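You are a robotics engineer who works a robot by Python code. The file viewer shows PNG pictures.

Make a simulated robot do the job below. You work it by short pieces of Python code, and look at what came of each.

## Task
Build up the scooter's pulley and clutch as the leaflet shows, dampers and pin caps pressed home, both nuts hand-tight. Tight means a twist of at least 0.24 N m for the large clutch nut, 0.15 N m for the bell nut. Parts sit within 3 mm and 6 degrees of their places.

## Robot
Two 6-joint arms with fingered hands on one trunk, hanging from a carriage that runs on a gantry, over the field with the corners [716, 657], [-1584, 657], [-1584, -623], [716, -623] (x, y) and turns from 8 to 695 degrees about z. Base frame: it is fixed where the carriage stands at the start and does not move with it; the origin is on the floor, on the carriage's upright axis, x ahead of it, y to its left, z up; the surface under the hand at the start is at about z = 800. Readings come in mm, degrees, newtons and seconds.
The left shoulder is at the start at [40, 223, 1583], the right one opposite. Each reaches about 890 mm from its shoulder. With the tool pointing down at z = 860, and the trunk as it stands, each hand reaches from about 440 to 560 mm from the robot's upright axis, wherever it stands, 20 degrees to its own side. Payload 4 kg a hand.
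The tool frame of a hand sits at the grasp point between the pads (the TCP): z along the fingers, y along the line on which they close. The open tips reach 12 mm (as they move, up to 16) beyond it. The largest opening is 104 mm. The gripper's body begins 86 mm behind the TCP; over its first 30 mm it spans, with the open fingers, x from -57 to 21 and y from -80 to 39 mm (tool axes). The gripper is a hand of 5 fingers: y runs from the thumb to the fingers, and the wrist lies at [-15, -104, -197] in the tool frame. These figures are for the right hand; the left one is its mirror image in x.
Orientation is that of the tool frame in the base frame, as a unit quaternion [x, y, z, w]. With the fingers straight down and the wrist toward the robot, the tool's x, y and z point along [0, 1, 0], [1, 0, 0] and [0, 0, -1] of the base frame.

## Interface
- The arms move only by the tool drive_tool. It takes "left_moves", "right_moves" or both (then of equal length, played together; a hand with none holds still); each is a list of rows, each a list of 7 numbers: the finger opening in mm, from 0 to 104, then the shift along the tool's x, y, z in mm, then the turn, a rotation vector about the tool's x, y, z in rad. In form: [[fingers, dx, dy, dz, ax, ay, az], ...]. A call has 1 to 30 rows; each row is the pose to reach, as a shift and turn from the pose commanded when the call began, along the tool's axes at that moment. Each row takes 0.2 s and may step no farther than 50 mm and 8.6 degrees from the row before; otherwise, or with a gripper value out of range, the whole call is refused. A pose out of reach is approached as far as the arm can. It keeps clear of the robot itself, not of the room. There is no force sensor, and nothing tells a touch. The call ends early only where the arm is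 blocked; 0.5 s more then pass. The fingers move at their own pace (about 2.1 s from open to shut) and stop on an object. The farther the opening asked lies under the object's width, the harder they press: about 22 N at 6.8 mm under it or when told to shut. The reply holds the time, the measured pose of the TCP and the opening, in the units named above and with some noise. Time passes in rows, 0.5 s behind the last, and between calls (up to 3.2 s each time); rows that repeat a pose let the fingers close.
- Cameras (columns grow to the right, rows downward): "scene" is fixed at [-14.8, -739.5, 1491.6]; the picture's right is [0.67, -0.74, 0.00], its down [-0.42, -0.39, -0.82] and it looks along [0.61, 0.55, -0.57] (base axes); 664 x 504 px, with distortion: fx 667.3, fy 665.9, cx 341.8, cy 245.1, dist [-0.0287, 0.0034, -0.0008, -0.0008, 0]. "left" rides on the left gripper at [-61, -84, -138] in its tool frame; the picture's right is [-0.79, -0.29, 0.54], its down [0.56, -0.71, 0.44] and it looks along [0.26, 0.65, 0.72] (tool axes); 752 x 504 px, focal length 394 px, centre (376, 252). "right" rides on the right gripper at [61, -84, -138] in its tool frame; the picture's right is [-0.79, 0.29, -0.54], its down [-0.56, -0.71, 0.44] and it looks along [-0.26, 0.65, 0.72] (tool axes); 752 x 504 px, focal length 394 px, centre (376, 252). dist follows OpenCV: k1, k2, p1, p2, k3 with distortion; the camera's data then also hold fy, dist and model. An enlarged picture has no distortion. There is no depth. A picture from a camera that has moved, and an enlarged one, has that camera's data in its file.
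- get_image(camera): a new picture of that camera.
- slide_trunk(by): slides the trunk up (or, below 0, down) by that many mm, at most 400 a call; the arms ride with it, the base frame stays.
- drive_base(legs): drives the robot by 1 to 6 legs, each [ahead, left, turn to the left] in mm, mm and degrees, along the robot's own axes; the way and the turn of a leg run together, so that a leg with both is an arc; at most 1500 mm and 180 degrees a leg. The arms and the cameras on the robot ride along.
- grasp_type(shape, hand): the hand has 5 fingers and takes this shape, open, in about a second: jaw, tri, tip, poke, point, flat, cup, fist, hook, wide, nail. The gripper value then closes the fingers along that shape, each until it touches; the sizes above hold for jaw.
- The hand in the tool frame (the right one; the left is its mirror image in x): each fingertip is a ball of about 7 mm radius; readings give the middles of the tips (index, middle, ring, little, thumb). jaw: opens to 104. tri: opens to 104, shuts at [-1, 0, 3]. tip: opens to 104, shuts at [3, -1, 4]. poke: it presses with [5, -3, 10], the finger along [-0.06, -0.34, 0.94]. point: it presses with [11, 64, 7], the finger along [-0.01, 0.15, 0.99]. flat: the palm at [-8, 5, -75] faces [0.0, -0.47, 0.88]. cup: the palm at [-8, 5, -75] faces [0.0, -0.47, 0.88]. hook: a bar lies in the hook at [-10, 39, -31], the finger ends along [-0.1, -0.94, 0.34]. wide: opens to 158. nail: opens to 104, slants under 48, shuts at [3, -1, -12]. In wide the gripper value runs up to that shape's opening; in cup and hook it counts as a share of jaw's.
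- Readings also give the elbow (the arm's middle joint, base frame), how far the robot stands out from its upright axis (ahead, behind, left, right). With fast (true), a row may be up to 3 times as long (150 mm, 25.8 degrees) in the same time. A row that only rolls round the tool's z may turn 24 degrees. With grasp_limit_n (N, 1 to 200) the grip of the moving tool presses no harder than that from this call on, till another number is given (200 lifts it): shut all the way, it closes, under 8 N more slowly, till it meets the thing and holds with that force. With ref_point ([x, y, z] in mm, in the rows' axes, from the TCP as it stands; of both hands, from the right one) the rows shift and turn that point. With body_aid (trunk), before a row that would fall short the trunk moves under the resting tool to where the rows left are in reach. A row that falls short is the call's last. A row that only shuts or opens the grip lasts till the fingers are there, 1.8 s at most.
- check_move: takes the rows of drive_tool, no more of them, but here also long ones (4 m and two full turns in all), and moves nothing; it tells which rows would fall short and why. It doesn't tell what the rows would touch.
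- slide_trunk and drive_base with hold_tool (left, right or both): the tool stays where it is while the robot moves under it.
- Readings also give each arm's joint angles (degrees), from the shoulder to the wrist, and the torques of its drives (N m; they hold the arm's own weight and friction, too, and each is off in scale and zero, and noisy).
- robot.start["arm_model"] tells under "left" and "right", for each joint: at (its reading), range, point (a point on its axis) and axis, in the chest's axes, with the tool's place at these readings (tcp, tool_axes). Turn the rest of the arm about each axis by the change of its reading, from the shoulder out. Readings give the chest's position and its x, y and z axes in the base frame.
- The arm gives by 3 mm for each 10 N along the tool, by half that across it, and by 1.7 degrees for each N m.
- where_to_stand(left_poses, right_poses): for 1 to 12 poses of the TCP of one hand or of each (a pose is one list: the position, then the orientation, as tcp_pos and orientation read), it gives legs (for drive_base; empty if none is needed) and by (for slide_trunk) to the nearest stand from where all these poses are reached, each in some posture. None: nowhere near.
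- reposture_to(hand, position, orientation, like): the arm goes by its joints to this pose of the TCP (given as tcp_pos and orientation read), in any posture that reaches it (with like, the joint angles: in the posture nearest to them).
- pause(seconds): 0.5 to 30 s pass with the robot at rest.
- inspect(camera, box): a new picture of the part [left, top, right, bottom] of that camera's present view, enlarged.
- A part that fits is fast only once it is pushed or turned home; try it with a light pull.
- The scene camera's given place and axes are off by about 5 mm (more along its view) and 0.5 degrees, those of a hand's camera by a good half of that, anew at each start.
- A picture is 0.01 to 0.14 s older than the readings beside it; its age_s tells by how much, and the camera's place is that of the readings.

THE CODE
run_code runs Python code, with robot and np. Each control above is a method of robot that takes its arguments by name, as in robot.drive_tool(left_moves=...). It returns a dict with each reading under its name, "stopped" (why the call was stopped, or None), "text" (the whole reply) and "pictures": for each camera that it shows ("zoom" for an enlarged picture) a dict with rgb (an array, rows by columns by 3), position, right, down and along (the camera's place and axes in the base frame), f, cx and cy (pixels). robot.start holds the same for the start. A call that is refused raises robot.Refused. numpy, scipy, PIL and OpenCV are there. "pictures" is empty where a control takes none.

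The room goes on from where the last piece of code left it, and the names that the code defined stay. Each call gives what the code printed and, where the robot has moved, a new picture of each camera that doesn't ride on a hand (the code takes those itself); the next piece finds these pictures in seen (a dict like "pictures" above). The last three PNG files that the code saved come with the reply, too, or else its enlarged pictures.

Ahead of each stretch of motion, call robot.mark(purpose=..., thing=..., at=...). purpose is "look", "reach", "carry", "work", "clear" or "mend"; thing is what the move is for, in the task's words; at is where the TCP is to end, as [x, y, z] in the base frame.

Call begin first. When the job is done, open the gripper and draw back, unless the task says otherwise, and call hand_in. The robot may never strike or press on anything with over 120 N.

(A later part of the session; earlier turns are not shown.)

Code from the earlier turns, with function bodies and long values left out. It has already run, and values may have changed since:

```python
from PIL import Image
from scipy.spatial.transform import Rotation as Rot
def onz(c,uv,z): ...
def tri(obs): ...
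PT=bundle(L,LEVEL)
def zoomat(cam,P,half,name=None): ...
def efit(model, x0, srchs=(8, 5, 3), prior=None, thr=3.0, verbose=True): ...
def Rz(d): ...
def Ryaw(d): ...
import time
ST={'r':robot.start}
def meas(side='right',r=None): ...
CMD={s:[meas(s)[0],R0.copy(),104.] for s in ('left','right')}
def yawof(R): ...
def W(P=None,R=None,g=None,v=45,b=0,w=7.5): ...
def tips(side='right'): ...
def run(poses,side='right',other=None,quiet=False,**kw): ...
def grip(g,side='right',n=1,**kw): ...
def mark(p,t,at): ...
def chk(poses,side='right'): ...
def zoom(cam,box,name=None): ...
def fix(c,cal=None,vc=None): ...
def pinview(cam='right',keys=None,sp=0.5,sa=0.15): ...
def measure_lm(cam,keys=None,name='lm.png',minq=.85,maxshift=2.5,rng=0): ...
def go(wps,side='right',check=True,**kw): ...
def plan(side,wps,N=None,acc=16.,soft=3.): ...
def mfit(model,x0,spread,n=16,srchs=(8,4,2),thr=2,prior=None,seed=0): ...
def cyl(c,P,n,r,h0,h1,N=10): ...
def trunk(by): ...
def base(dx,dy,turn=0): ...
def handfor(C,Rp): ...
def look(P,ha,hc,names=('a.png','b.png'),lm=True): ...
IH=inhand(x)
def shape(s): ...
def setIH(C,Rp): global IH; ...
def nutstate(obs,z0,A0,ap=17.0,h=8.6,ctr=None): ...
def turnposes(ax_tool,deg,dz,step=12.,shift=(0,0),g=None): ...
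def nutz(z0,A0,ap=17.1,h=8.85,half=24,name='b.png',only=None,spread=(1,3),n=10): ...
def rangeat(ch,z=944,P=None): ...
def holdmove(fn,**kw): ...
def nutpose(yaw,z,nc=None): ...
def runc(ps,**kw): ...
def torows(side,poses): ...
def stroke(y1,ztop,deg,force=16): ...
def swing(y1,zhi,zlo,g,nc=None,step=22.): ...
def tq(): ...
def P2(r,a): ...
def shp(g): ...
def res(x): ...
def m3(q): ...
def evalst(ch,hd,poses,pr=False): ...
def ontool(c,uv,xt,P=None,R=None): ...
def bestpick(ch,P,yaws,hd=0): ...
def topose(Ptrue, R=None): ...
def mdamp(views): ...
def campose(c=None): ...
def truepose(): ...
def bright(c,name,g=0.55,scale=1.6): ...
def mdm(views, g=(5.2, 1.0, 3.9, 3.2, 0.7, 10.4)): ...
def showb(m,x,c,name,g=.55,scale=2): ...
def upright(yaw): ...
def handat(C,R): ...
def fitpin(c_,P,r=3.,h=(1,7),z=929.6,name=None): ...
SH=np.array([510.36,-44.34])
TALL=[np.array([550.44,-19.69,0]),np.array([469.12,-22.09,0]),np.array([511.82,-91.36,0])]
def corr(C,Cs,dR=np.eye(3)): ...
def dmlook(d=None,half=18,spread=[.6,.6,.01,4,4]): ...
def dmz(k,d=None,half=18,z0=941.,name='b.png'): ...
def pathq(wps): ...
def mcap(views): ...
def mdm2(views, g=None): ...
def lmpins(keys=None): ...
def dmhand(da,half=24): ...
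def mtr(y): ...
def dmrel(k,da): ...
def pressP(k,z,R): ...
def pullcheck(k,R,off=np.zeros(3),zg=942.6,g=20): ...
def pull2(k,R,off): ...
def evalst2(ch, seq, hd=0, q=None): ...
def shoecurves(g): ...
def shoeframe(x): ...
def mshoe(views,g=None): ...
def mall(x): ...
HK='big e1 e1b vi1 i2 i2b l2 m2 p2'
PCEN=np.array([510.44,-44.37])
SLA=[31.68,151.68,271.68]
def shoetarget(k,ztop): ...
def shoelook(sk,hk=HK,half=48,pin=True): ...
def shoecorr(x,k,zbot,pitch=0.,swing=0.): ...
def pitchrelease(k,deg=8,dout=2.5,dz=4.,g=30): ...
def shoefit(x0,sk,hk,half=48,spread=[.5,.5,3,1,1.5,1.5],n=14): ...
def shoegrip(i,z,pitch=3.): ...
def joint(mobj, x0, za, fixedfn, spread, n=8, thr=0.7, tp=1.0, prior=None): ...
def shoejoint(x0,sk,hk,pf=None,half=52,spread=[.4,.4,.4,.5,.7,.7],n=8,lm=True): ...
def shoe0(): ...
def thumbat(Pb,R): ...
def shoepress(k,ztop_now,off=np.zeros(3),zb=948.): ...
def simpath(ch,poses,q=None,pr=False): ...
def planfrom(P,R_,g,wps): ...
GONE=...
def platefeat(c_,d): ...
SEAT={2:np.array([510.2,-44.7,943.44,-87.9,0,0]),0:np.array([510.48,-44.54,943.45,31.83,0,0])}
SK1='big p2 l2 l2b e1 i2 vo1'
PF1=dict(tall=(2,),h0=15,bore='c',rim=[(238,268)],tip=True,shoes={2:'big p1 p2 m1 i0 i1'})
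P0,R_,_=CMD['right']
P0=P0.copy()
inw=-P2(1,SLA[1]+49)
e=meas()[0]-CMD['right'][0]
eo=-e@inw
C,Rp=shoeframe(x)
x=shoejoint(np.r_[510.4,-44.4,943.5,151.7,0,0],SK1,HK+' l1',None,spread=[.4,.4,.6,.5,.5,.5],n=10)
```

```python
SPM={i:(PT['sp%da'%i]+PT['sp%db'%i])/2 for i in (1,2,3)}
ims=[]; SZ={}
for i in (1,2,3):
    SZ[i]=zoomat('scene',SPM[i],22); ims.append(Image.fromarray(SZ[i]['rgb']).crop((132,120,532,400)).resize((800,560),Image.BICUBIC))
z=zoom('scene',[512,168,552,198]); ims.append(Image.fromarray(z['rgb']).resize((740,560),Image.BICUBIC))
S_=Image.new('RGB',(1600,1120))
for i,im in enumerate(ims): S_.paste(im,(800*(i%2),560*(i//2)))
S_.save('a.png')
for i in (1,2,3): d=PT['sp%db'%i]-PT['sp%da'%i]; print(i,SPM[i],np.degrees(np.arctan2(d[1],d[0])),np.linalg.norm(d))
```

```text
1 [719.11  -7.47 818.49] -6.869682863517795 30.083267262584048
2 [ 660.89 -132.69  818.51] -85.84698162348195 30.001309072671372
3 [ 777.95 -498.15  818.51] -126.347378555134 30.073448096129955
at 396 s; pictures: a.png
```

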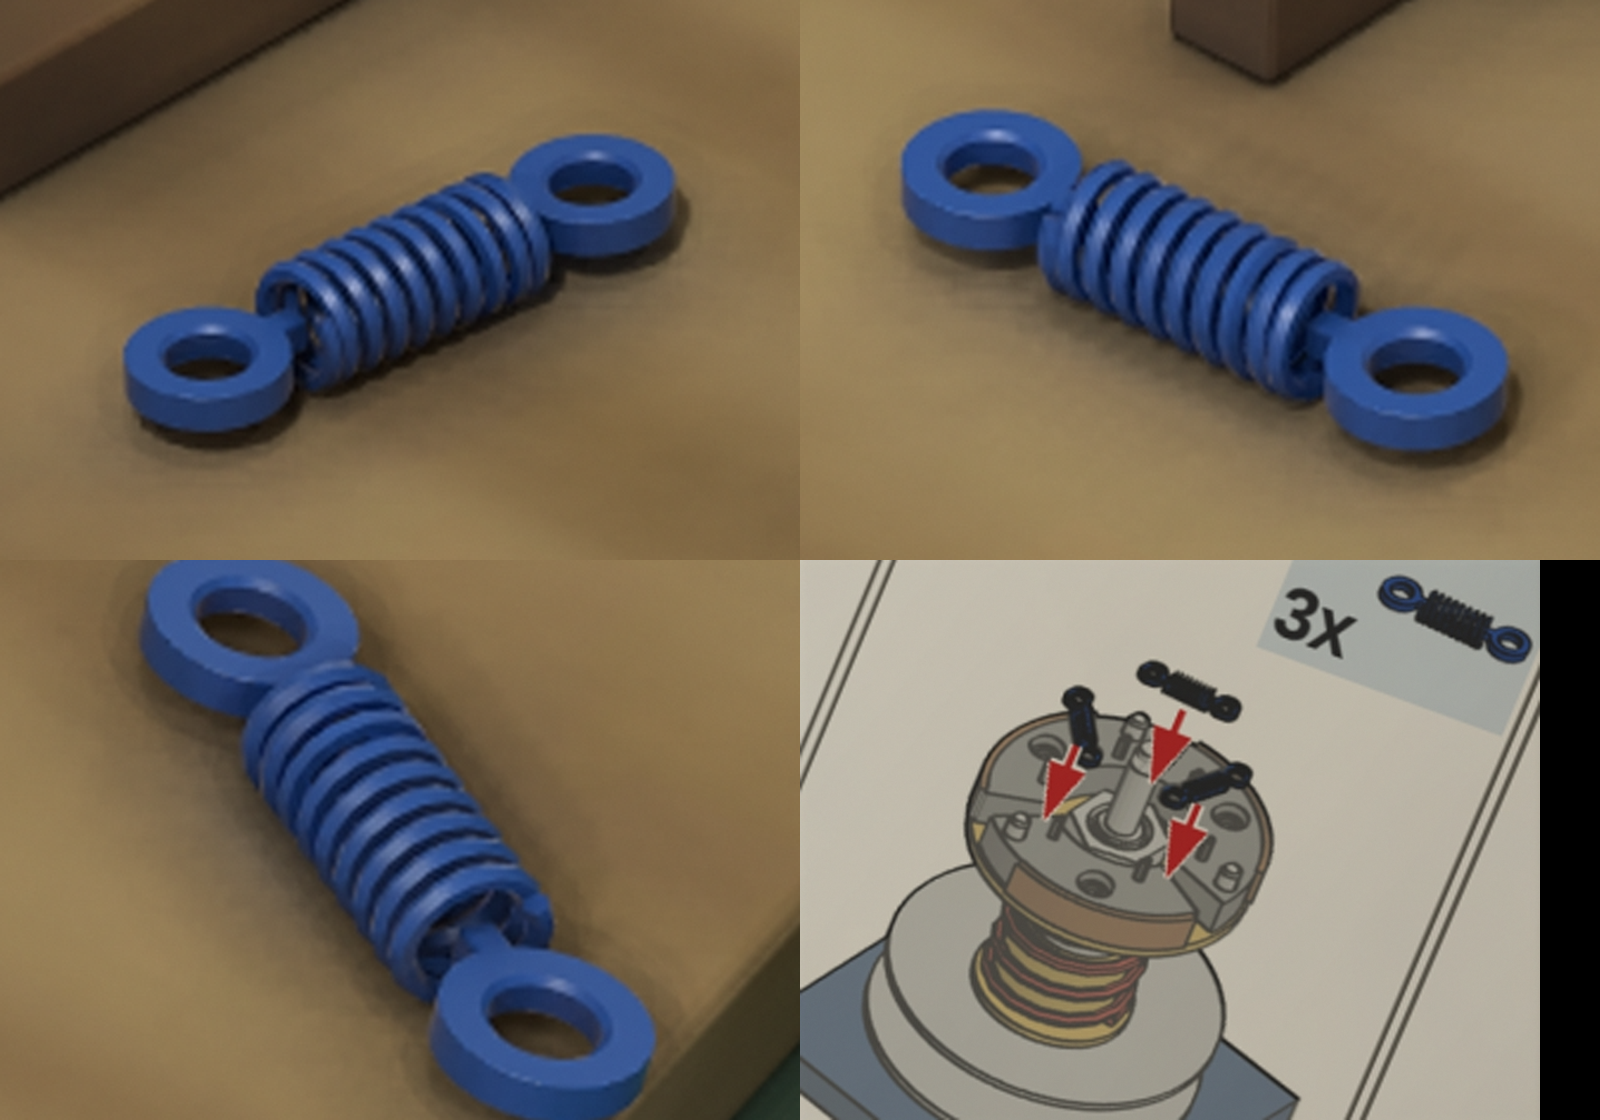

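```python
SPS={k:(np.r_[PCEN,0]+P2(29.4,b),b) for k,b in (('S',252.7),('E',12.7),('N',132.7))}
zt=lambda P,z: np.r_[P[:2],z]
seq=[(zt(SPM[1],812),-14),(zt(SPS['S'][0],942),-24),(zt(SPS['S'][0],985),-24),(zt(SPM[2],812),87),(zt(SPS['E'][0],942),96),(zt(SPS['E'][0],990),96),(zt(SPS['N'][0],942),36),(zt(SPS['N'][0],990),36)]
out=[]; t0=time.time()
for bx in (200,250,300):
    for by in (290,330,370):
        for bz in (1440,1480,1520):
            o,_=evalst2((bx,by,bz),seq); out.append((min(o),bx,by,bz,o))
out.sort(key=lambda a:-a[0])
for a in out[:8]: print(a)
out=[]
for bx in (300,380,460):
    for by in (-150,-50,50):
        for bz in (1440,1500,1575):
            o,_=evalst2((bx,by,bz),[(zt(SPM[3],812),47),(zt(SPM[3],812),-133)]); out.append((bx,by,bz,o))
print([a for a in out if max(a[3])>8]); print(time.time()-t0)
```

```text
(3, 250, 290, 1440, [3, 17, 9, 28, 29, 22, 13, 7])
(3, 300, 290, 1480, [3, 16, 12, 28, 29, 21, 13, 5])
(-9, 250, 290, 1480, [3, 18, 16, -9, 27, 28, 19, 11])
(-11, 200, 290, 1440, [3, 19, 12, -11, 20, 21, 16, 9])
(-11, 300, 290, 1520, [4, 16, 15, -11, 33, 28, 18, 12])
(-13, 300, 290, 1440, [3, 12, 7, 31, 22, -11, 7, -13])
(-17, 250, 330, 1440, [8, 19, 12, -4, 33, 26, 12, -17])
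(-22, 250, 330, 1480, [8, 23, 18, -22, 30, 32, 20, 10])
[(300, -150, 1440, [22, -3]), (300, -150, 1500, [20, -32]), (300, -50, 1440, [27, -12]), (380, -150, 1440, [26, 1]), (380, -150, 1500, [23, 1]), (380, -50, 1440, [36, 11]), (380, -50, 1500, [27, -3]), (380, 50, 1440, [12, 11]), (460, -150, 1440, [30, 1]), (460, -150, 1500, [26, 1]), (460, -150, 1575, [22, -4]), (460, -50, 1440, [43, 13]), (460, -50, 1500, [36, 11]), (460, 50, 1440, [40, 23]), (460, 50, 1500, [-7, 15])]
29.496822834014893
at 396 s; pictures: none, as the robot has not moved
```

```python
CH=np.array([280,315,1460.]); print(evalst2(CH,seq)[0])
ch0=np.array(ST['r']['chest position']); d=CH-ch0
mark('reach','link spring',zt(SPM[1],815))
P0,R_,_=CMD['right']; P0=P0.copy()
wps=[W(P0+[-2,-3,24],Rz(8)@R_,32,b=12,w=8.3),W(np.array([470,-55,1005.]),Ryaw(-100),40,b=30,w=8.3),W(np.array([505,5,1000.]),Ryaw(-14),48,w=8.3)]
ps=plan('right',wps); print(len(ps),simpath(ch0,ps)[0],chk(ps))
```

```text
[7, 16, 11, 20, 31, -26, 11, -6]
23 [11, 9, 9, 9, 8, 7, 7, 6, 5, 5, 5, 5, 5, 5, 6, 6, 7, 8, 9, 10, 10, 11, 11] every row is in reach
at 396 s; pictures: scene
```

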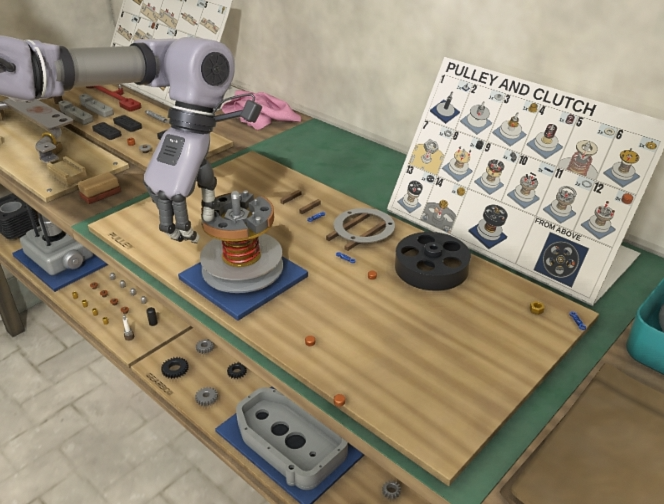

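```python
seq2=[(zt(SPM[1],812),-12),(zt(SPS['S'][0],942),-24),(zt(SPS['S'][0],975),-24),(zt(SPM[2],812),87),(zt(SPS['E'][0],942),96),(zt(SPS['E'][0],975),96)]
for CH in ((270,300,1460),(280,305,1475),(290,305,1480),(260,305,1450),(300,310,1490)):
    o,qs=evalst2(CH,seq2); print(CH,o,qs[0][1],qs[5])
```

```text
(270, 300, 1460) [5, 19, 14, 22, 30, 25] 2.0 [-22.  50.   0. 119.  82. -78. -79.]
(280, 305, 1475) [6, 18, 15, 11, 32, 27] 3.0 [-24.  49.   0. 117.  81. -77. -81.]
(290, 305, 1480) [6, 17, 13, 14, 32, 26] 3.0 [-26.  50.   0. 118.  81. -75. -82.]
(260, 305, 1450) [6, 19, 13, 20, 31, 25] 3.0 [-21.  52.   0. 119.  83. -79. -78.]
(300, 310, 1490) [6, 15, 12, -2, 33, 27] 3.0 [-28.  50.   0. 117.  81. -74. -84.]
at 396 s; pictures: none, as the robot has not moved
```

```python
CH=np.array([272,305,1462.]); d=CH-ch0
go(wps)
base(d[0],d[1]); trunk(CH[2]-ST['r']['chest position'][2])
shape('nail')
R=Ryaw(-14); hov=zt(SPM[1],845)-R@np.array([3.5,0,0])
go([W(hov,R,52)])
za,zb=look(SPM[1]+[0,0,18],50,50); print(truepose()[0],tips())
zs=zoomat('scene',np.r_[SH,945],45,'c.png')
```

```text
right t 401.0 tcp [504.5   3.4 999.7] err [-0.5 -1.6 -0.3] rot err [-0.05  0.25 -0.22] yaw -14.2 w 47.6 stopped None
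base [270.6, 305.8, 0.0] [269.2, 305.8, 1573.8] None
right t 402.8 tcp [ 701.4  -36.4 1000.4] err [0. 0. 0.] rot err [-0.05  0.25 -0.29] yaw -14.3 w 47.7 stopped None
[269.7, 305.6, 1462.7] None
right t 404.7 tcp [702.  -35.7 888.6] err [0.6 0.7 0. ] rot err [-0.14  0.18 -0.29] yaw -14.3 w 47.7 stopped None
nail [[11.3, 58.7, 3.1], [-9.7, -4.2, -43.0], [-26.2, -6.5, -55.3], [-41.2, -8.9, -62.1], [0.1, -59.0, 3.0]] 96.2
right t 407.6 tcp [718.6 -10.9 844.8] err [ 0.34 -0.04 -0.2 ] rot err [-0.05  0.25 -0.29] yaw -14.3 w 53.3 stopped None
view r202 2 [-0.62  1.31 -0.6   0.01  0.01  0.01] rms 0.01562903402697339
[718.   -10.01 844.58] [[  9.2  31.6  -8.4]
 [ -9.8  -3.6 -48.1]
 [-26.2  -6.6 -56. ]
 [-41.2  -8.9 -62.1]
 [  0.7 -33.3  -8.5]]
at 408 s; pictures: scene, a.png, b.png, c.png
```

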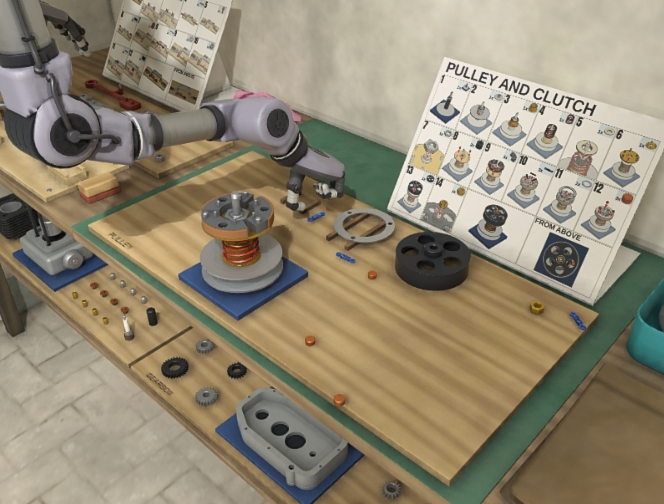

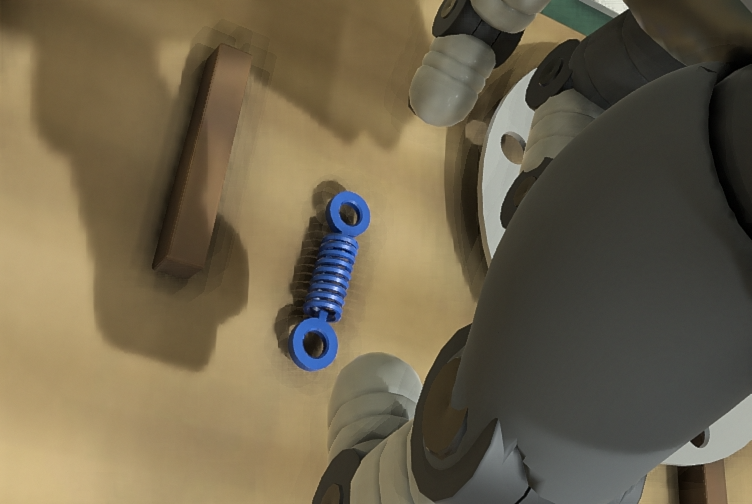

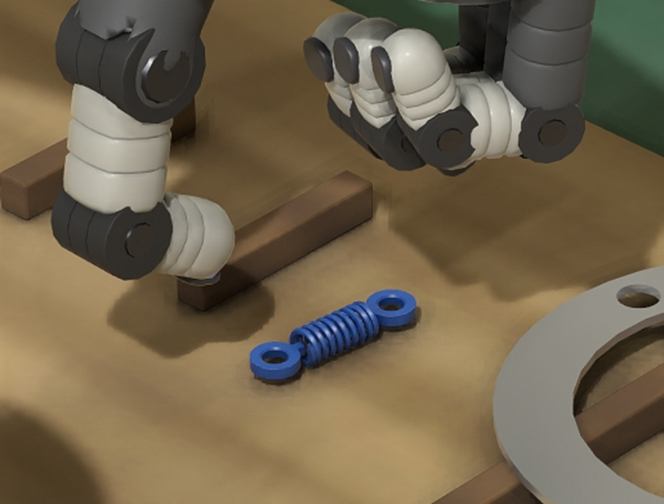

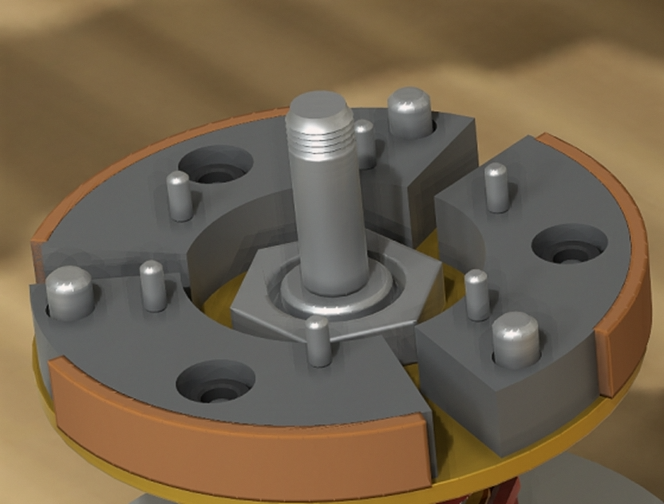

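```python
for k,keys in ((0,'big e1 i0 i1 i2 l1 l2 p2 e0 vi0 o0'),(1,'big e1 l0b l1b l2b l1 l2 p1 p2 o0'),(2,'big e0 e0b vi0 vo0 o0 o0b l0b i2 e1 p1 p2 l2 vi1')):
    m=mshoe([(zs,keys)]); x0=np.r_[PCEN,943.43,SLA[k],0,0]; SEAT[k]=mfit(m,x0,[.3,.3,.01,.4,.01,.01],n=6,srchs=(5,3,2),thr=.7,prior=[1,1,.005,1,.01,.01])
SPIN={}
for k in range(3):
    C,Rp=shoeframe(SEAT[k]); SPIN[k]=(C+Rp@P2(33,8),C+Rp@P2(33,74)); print(k,SPIN[k],(C+Rp@P2(47,0))[:2]-TALL[k][:2])
SPT={'N':(SPIN[0][1],SPIN[1][0]),'S':(SPIN[1][1],SPIN[2][0]),'E':(SPIN[2][1],SPIN[0][0])}
for k,(a,b) in SPT.items(): print(k,(a+b)/2,np.linalg.norm(a-b),np.degrees(np.arctan2(*(b-a)[[1,0]])))
R=Ryaw(-6.87-7.5); NCS=np.array([4.2,-.7,0]); T=zt(SPM[1],815.5)-R@NCS; Pc=topose(T)
go([W(Pc+[0,0,10],R,47,b=5),W(Pc,R,47,v=6)])
za,zb=look(SPM[1]+[0,0,2],40,36); Pt,Rt=truepose(); print(Pt-T,tips()[[0,4]].tolist()); bright(za,'a.png',g=.8); bright(zb,'b.png',g=.8)
```

```text
score 0.77 [510.73 -44.32 943.42  31.57  -0.01   0.36]
  score 0.73 [510.61 -44.6  943.43  31.73  -0.     0.  ]
  score 0.73 [510.62 -44.58 943.42  31.73   0.    -0.  ]
  score 0.77 [510.29 -44.28 943.42 152.17  -0.01   0.01]
  score 0.77 [510.27 -44.3  943.42 152.19   0.    -0.  ]
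  score 0.76 [510.27 -44.29 943.43 152.18  -0.     0.  ]
  score 0.92 [510.37 -44.8  943.43 271.88   0.     0.  ]
  score 0.92 [510.36 -44.82 943.44 271.88  -0.     0.01]
  score 0.92 [510.38 -44.79 943.42 271.88  -0.    -0.  ]
0 (array([536.17, -23.3 , 943.29]), array([501.87, -12.54, 943.22])) [ 0.33 -0.02]
1 (array([479.25, -33.08, 943.42]), array([487.44, -68.08, 943.42])) [-0.39 -0.25]
2 (array([516.03, -77.31, 943.43]), array([542.37, -52.85, 943.43])) [ 0.09 -0.41]
N [490.56 -22.81 943.32] 30.564468226603466 -137.75453973153628
S [501.73 -72.7  943.42] 30.04577263982518 -17.880251949503737
E [539.27 -38.08 943.36] 30.19627003733311 101.85828848563769
right t 409.1 tcp [718.7 -12.9 815.2] err [-0.31 -0.34 -0.72] rot err [-0.05  0.25 -0.33] yaw -14.7 w 47.8 stopped None
view r203 2 [ 0.42  1.07  0.08 -0.02 -0.   -0.01] rms 0.024068085695549322
[-0.09 -0.01 -0.75] [[8.9, 30.0, -12.4], [1.2, -30.8, -13.1]]
at 409 s; pictures: scene, a.png, b.png
```

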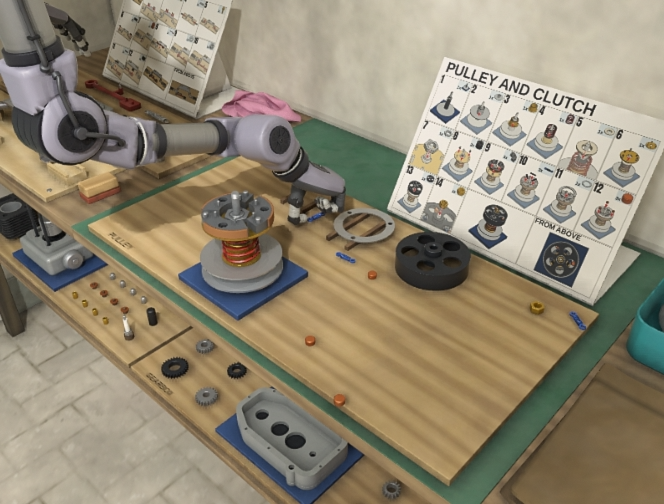

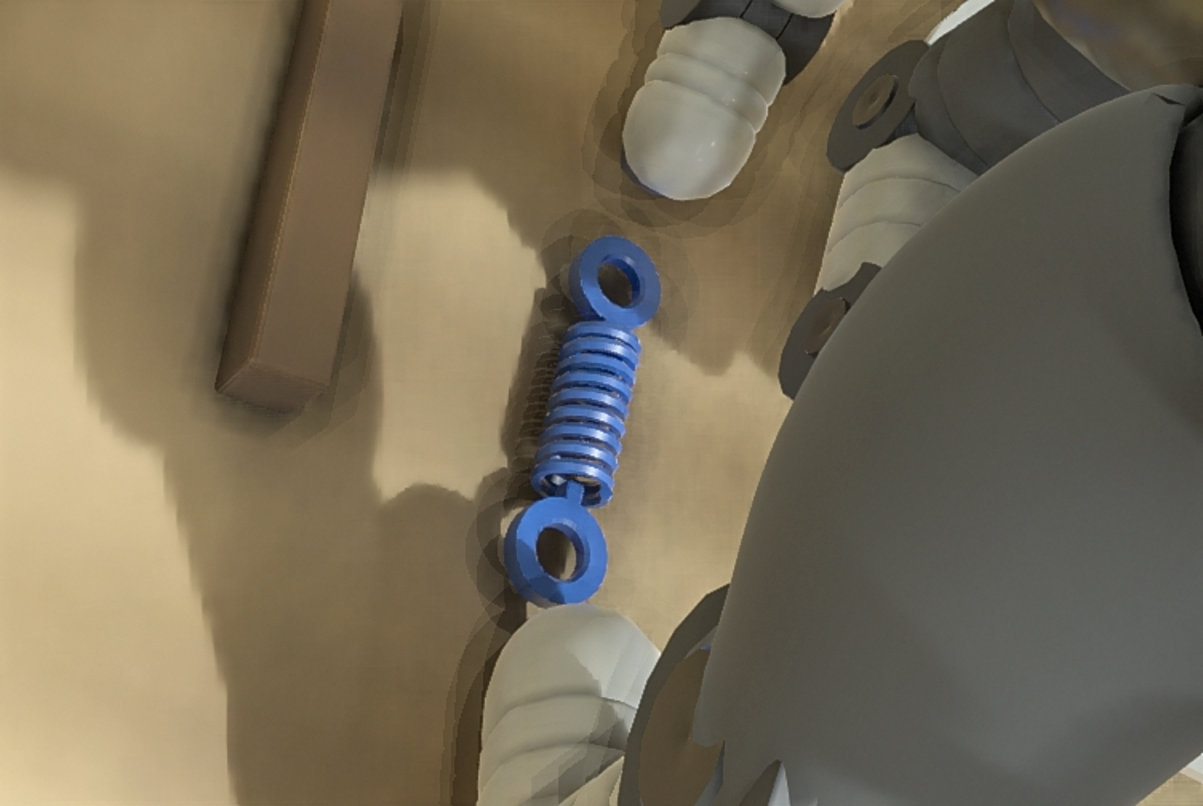

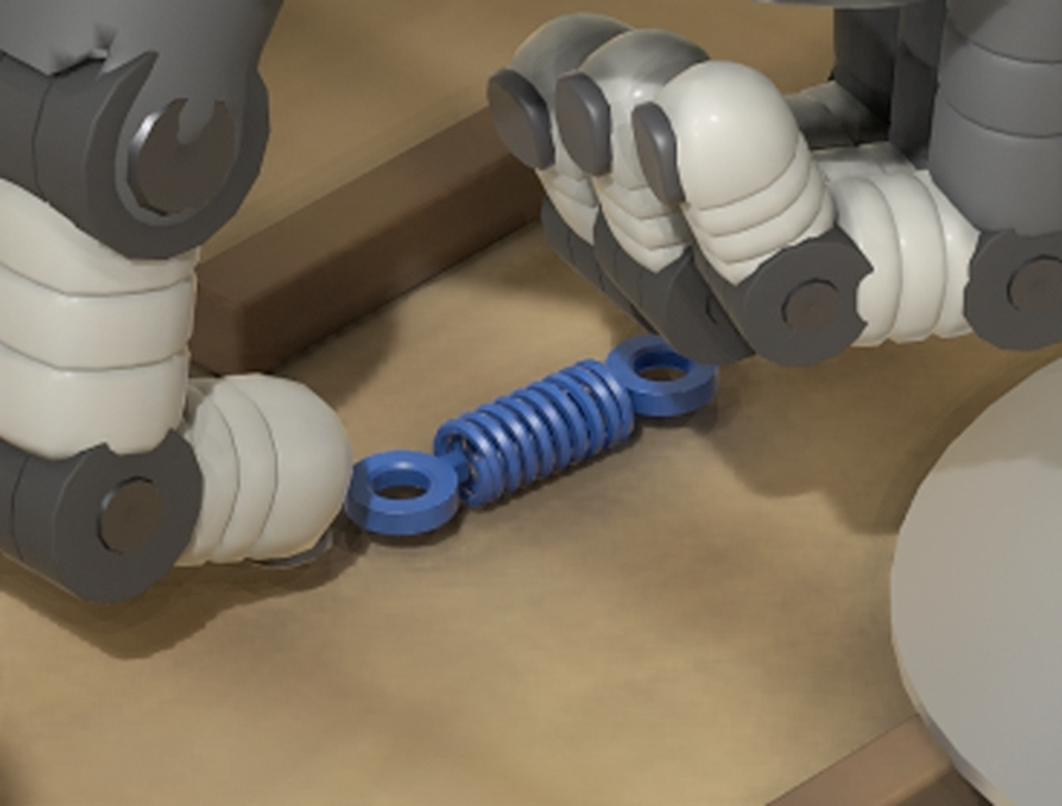

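```python
Pn=CMD['right'][0]+Rt@np.array([-.4,0,0])+[0,0,-6.0]
go([W(Pn,R,47,v=3)]); print(campose()[0])
grip(0,grasp_limit_n=5); print(tips()[[0,4]].tolist())
zc=zoomat('scene',SPM[1]+[0,0,2],30,'c.png')
GONE|={'sp1a','sp1b'}; mark('carry','link spring',zt(SPS['S'][0],942))
run([(Pn+[0,0,h],R,0) for h in (4,11,18,21)])
za,zb=look(SPM[1]+[0,0,21],32,30); print(tips()[[0,4]].tolist()); bright(za,'a.png',g=.8); bright(zb,'b.png',g=.8)
```

```text
right t 410.4 tcp [719.5 -13.1 810.2] err [ 0.6  -0.15  0.28] rot err [-0.05  0.25 -0.42] yaw -14.8 w 47.8 stopped None
[719.06 -12.52 809.81]
right t 411.7 tcp [718.  -13.2 809.7] err [-0.9  -0.25 -0.22] rot err [ 0.04  0.32 -0.33] yaw -14.7 w 36.2 stopped None
[[8.3, 22.0, -12.7], [0.3, -25.7, -13.1]]
right t 412.9 tcp [718.2 -13.  829.6] err [-0.7  -0.05 -1.32] rot err [ 0.04  0.32 -0.42] yaw -14.8 w 33.5 stopped None
view not pinned
[[8.4, 21.8, -11.9], [0.9, -25.1, -12.0]]
at 413 s; pictures: scene, c.png, a.png, b.png
```

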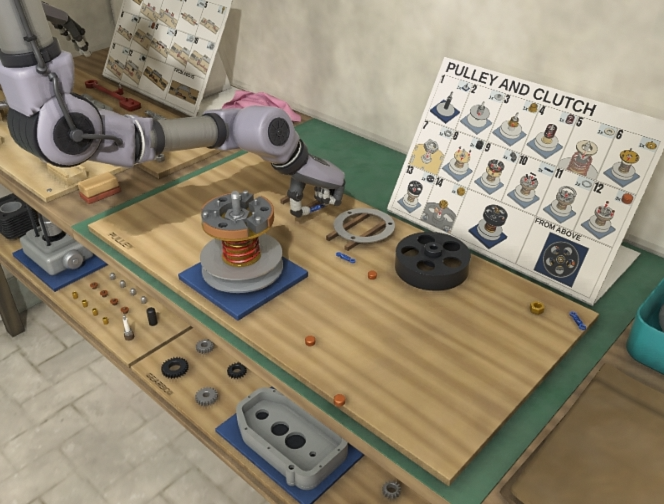

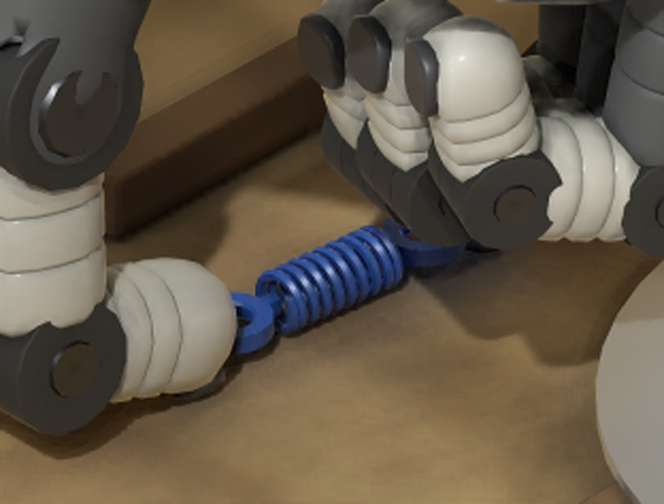

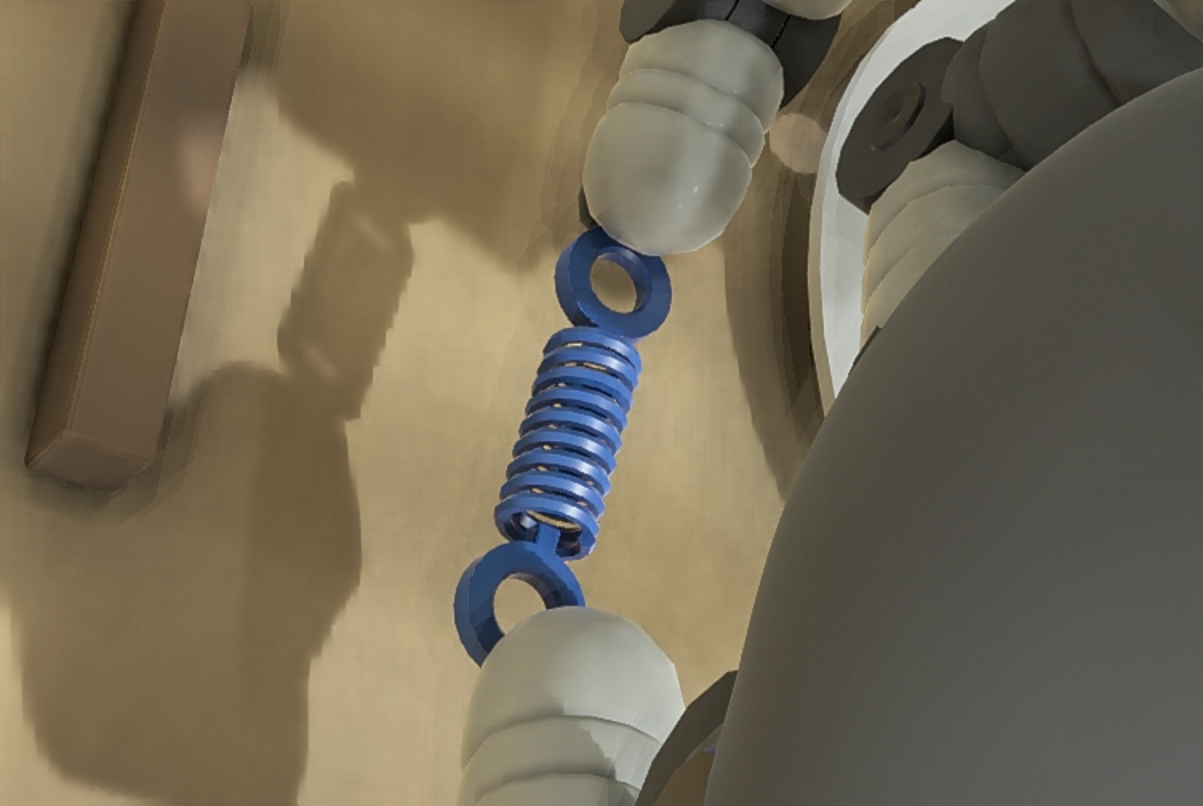

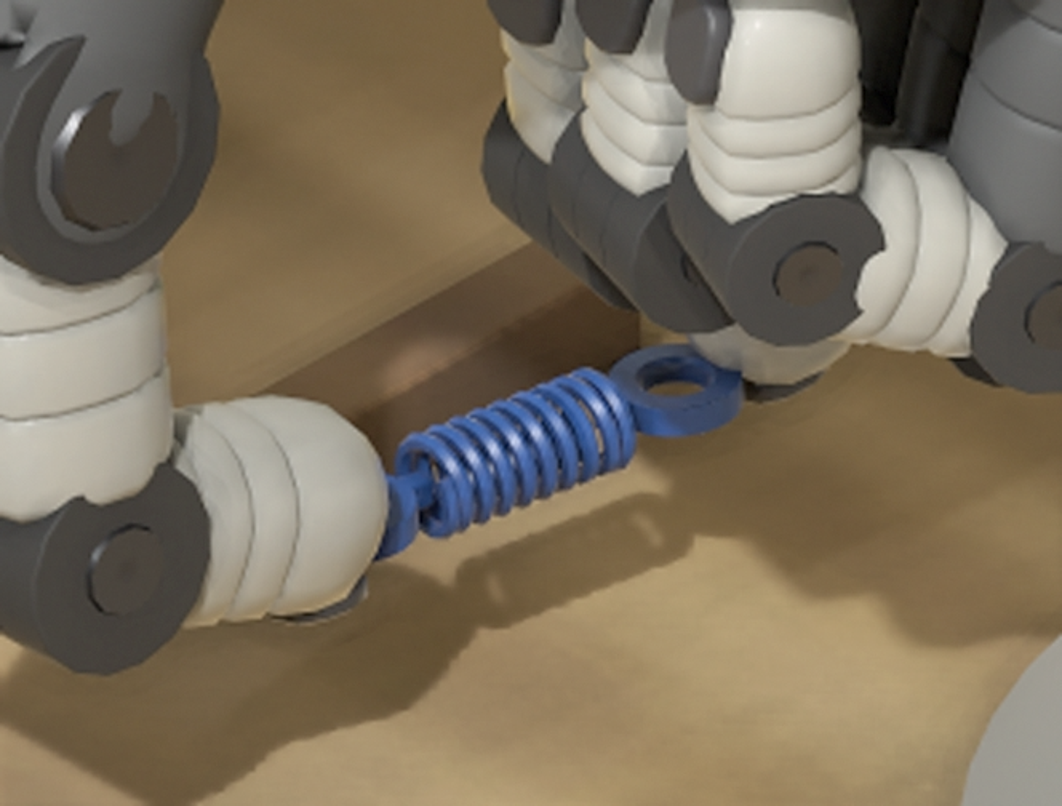

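```python
SPG=dict(ro=4.7,ri=2.6,h=1.25,rc=3.7,ch=.4)
def spframe(x): return np.array(x[:3]),Rot.from_euler('ZYX',x[3:6],degrees=True).as_matrix()
def mspring(views,g=None):
    # views: (cam, {eye(-1|1): dict(arcs rel. to viewing bearing)}, coil flag)
    g=g or SPG
    def m(x):
        C,Rr=spframe(x); n=Rr[:,2]; o=[]
        for c_,eyes,coil in views:
            cp=fix(c_)['position']
            for s_,d in eyes.items():
                E=C+Rr[:,0]*15*s_; v=cp-E; ex=v-n*(v@n); ex/=np.linalg.norm(ex); ey=np.cross(n,ex)
                def ar(key,r,h):
                    for a0,a1 in d.get(key,()):
                        a=np.radians(np.linspace(a0,a1,max(5,int((a1-a0)/10)))); o.append((c_,E+h*n+r*(np.cos(a)[:,None]*ex+np.sin(a)[:,None]*ey)))
                ar('far',g['ro'],g['h']); ar('near',g['ro'],-g['h']); ar('hn',g['ri']+g['ch'],g['h']); ar('hf',g['ri'],-g['h'])
            if coil: o+=cyl(c_,C,Rr[:,0],g['rc'],-7.5,7.5,N=12)
        return o
    return m
def Ef(far=((110,250),),near=((-70,70),),hn=((-50,50),),hf=((145,215),)): return dict(far=far,near=near,hn=hn,hf=hf)
def sp0(i):
    d=PT['sp%db'%i]-PT['sp%da'%i]; return np.r_[SPM[i][:2],817.25,np.degrees(np.arctan2(d[1],d[0])),0,0]
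ks=list(SPG)
def mall(x):
    g=dict(zip(ks,x[12:]))
    return mspring([(SZ[2],{-1:Ef(near=((-70,20),)),1:Ef(far=((110,220),))},1)],g)(x[:6])+mspring([(SZ[1],{-1:Ef(far=((140,250),)),1:Ef(near=((-20,70),))},1)],g)(x[6:12])
x=efit(mall,np.r_[sp0(2),sp0(1),[SPG[k] for k in ks]],srchs=(5,3,2),thr=.7,prior=[1,1,.02,2,.1,.1]*2+[1]*5); SPG=dict(zip(ks,x[12:])); showb(mall,x,SZ[2],'c.png',g=.8,scale=2); SP2=x[:6].copy()
A,B=fix(za),fix(zb); Eb,e=tri([(A,(620/1.6,281/1.6)),(B,(677/1.6,378/1.6))]); print(Eb,e)
Ea=onz(A,(527/1.6,605/1.6),Eb[2]); dd=Eb-Ea; print(Ea,np.linalg.norm(dd))
HV={-1:dict(far=((150,200),),near=((-130,-50),),hf=((150,230),)),1:dict(far=((100,170),),near=((-90,-10),),hn=((-60,60),),hf=((140,220),))}
SV={1:dict(near=((-20,70),),hn=((-50,50),),far=((200,250),),hf=((150,210),)),-1:dict(near=((40,80),))}
m=mspring([(za,HV,1),(zb,SV,1)]); x0=np.r_[(Ea+Eb)/2-[0,0,1.25],np.degrees(np.arctan2(dd[1],dd[0])),0,0]
x,mm=joint(m,x0,za,None,[.4,.4,.4,1,2,6],n=30); showb(mm,x,za,'a.png',g=.8,scale=1.5); showb(mm,x,zb,'b.png',g=.8,scale=1.5)
```

```text
[ 661.15 -132.58  817.25  -85.88    0.02    0.    719.27   -7.31  817.25   -6.88    0.      0.      5.04    3.01    1.19    4.01    0.  ] n 229 med 0.04
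[732.13  -9.95 836.8 ] [0.25495030564321863, 0.2549503056431177]
[702.49  -4.16 836.8 ] 30.200634759784677
  score 0.83 [717.42  -7.21 836.03 -10.73  -0.12  -2.22   0.48  -0.37   0.08]
  score 0.83 [717.36  -7.28 836.09 -10.72  -0.13  -2.27   0.42  -0.44   0.15]
  score 0.82 [717.63  -7.01 835.85 -10.73  -0.1   -2.17   0.69  -0.18  -0.11]
at 413 s; pictures: c.png, a.png, b.png
```

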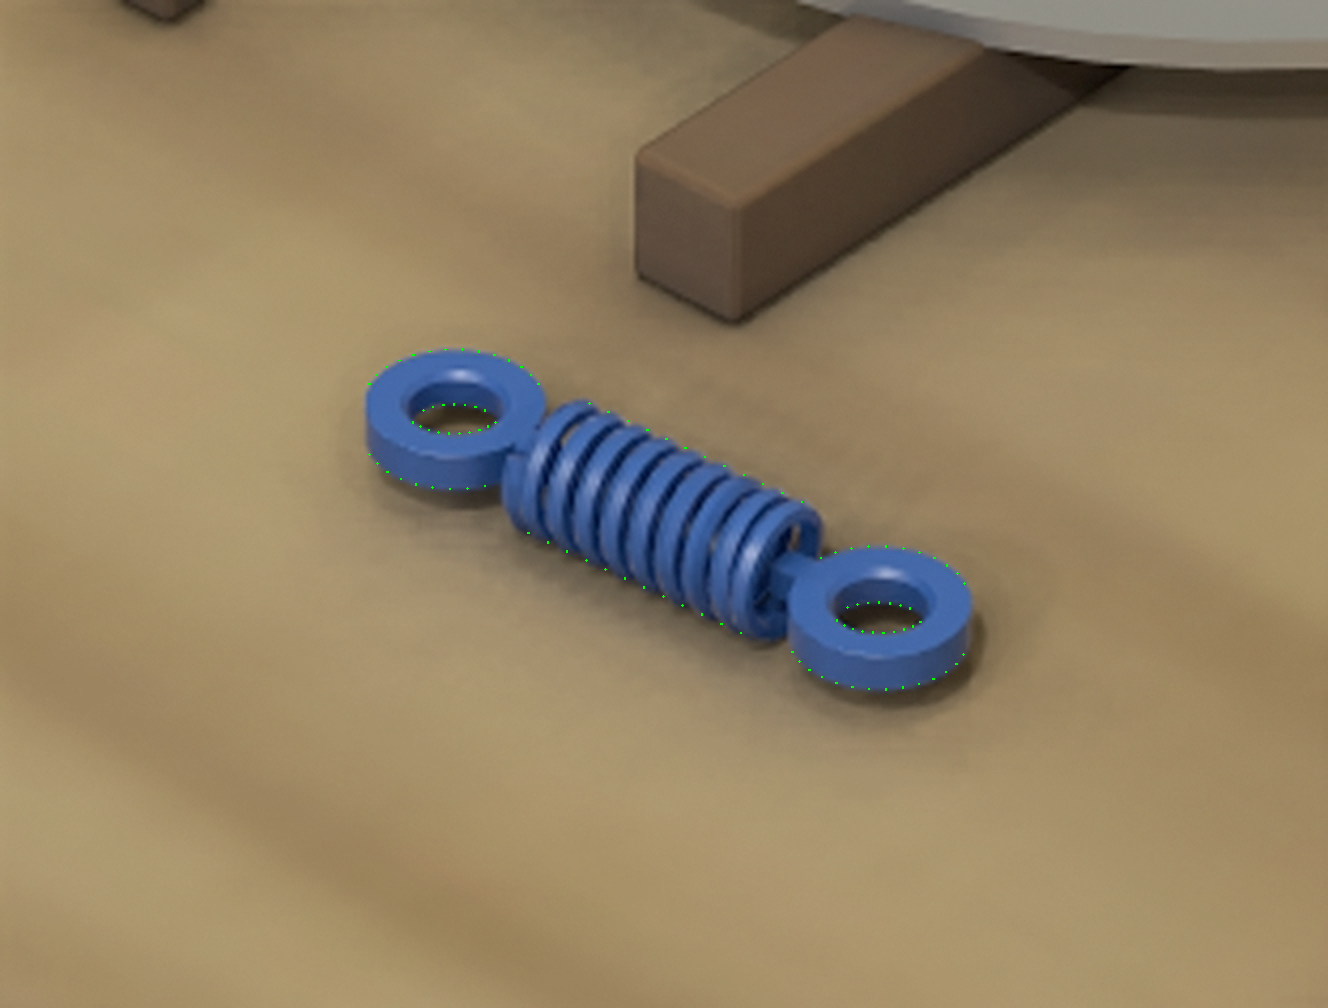

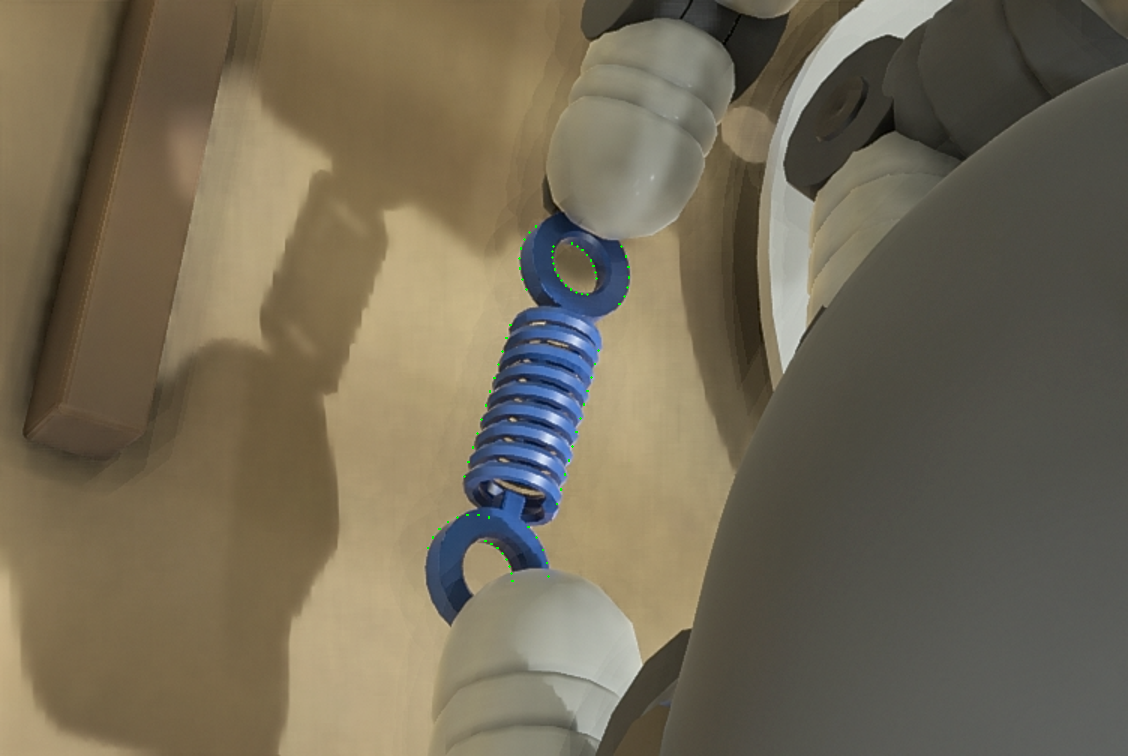

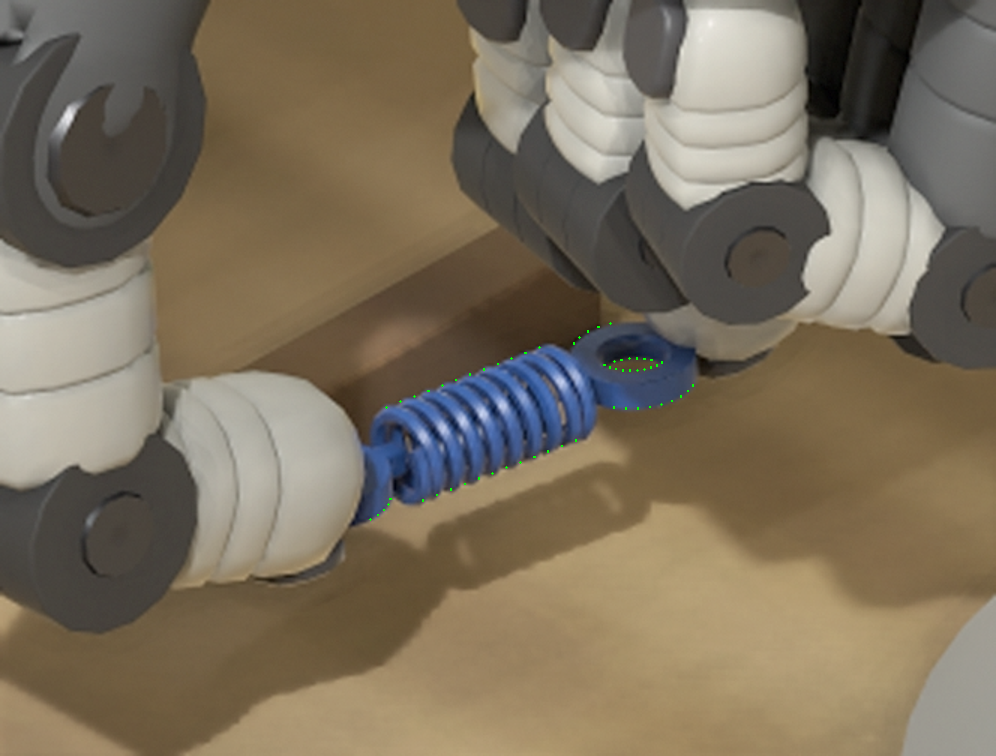

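```python
setIH(*spframe(x)); print(IH[0])
def sptarget(k,z,flip=False):
    a,b=SPT[k]; d=(a-b) if flip else (b-a); return np.r_[((a+b)/2)[:2],z],Rz(np.degrees(np.arctan2(d[1],d[0])))
def sppred():
    Pt,Rt=truepose(); return np.r_[Pt+Rt@IH[0],Rot.from_matrix(Rt@IH[1]).as_euler('ZYX',degrees=True)]
H1,R=handfor(*sptarget('S',957)); print(H1,yawof(R)); P0=CMD['right'][0].copy()
wps=[W(P0+[-20,-20,70],None,0,b=40),W(np.array([600,-135,965.]),R,0,b=50),W(H1+[-3,-42,16],R,0,b=20),W(H1+[0,0,9],R,0,b=7),W(H1,R,0,v=6)]
ps=plan('right',wps); print(simpath(ST['r']['chest position'],ps)[0]); go(wps)
g=measure_lm('right',name=None,maxshift=4,rng=3,minq=.93); pinview(sp=.8,sa=.12)
xp_=sppred(); print(xp_); za,zb=look(xp_[:3]-[0,0,5],32,30,lm=False); bright(za,'a.png',g=.8); bright(zb,'b.png',g=.8)
```

```text
[ 4.74 -1.32 -6.64]
[501.22 -77.32 950.17] -21.84711720598605
[6, 8, 10, 15, 23, 30, 26, 18, 10, 12, 15, 16, 16, 16]
right t 416.1 tcp [499.6 -75.7 950.1] err [-1.62  1.62 -0.07] rot err [ 0.21  0.22 -0.15] yaw -22.0 w 32.8 stopped None
view r207 5 [-0.08 -0.28  0.18 -0.03  0.02 -0.02] rms 0.03030981251715049
[500.95 -70.49 957.   -18.16   0.45   0.05]
at 416 s; pictures: scene, a.png, b.png
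```

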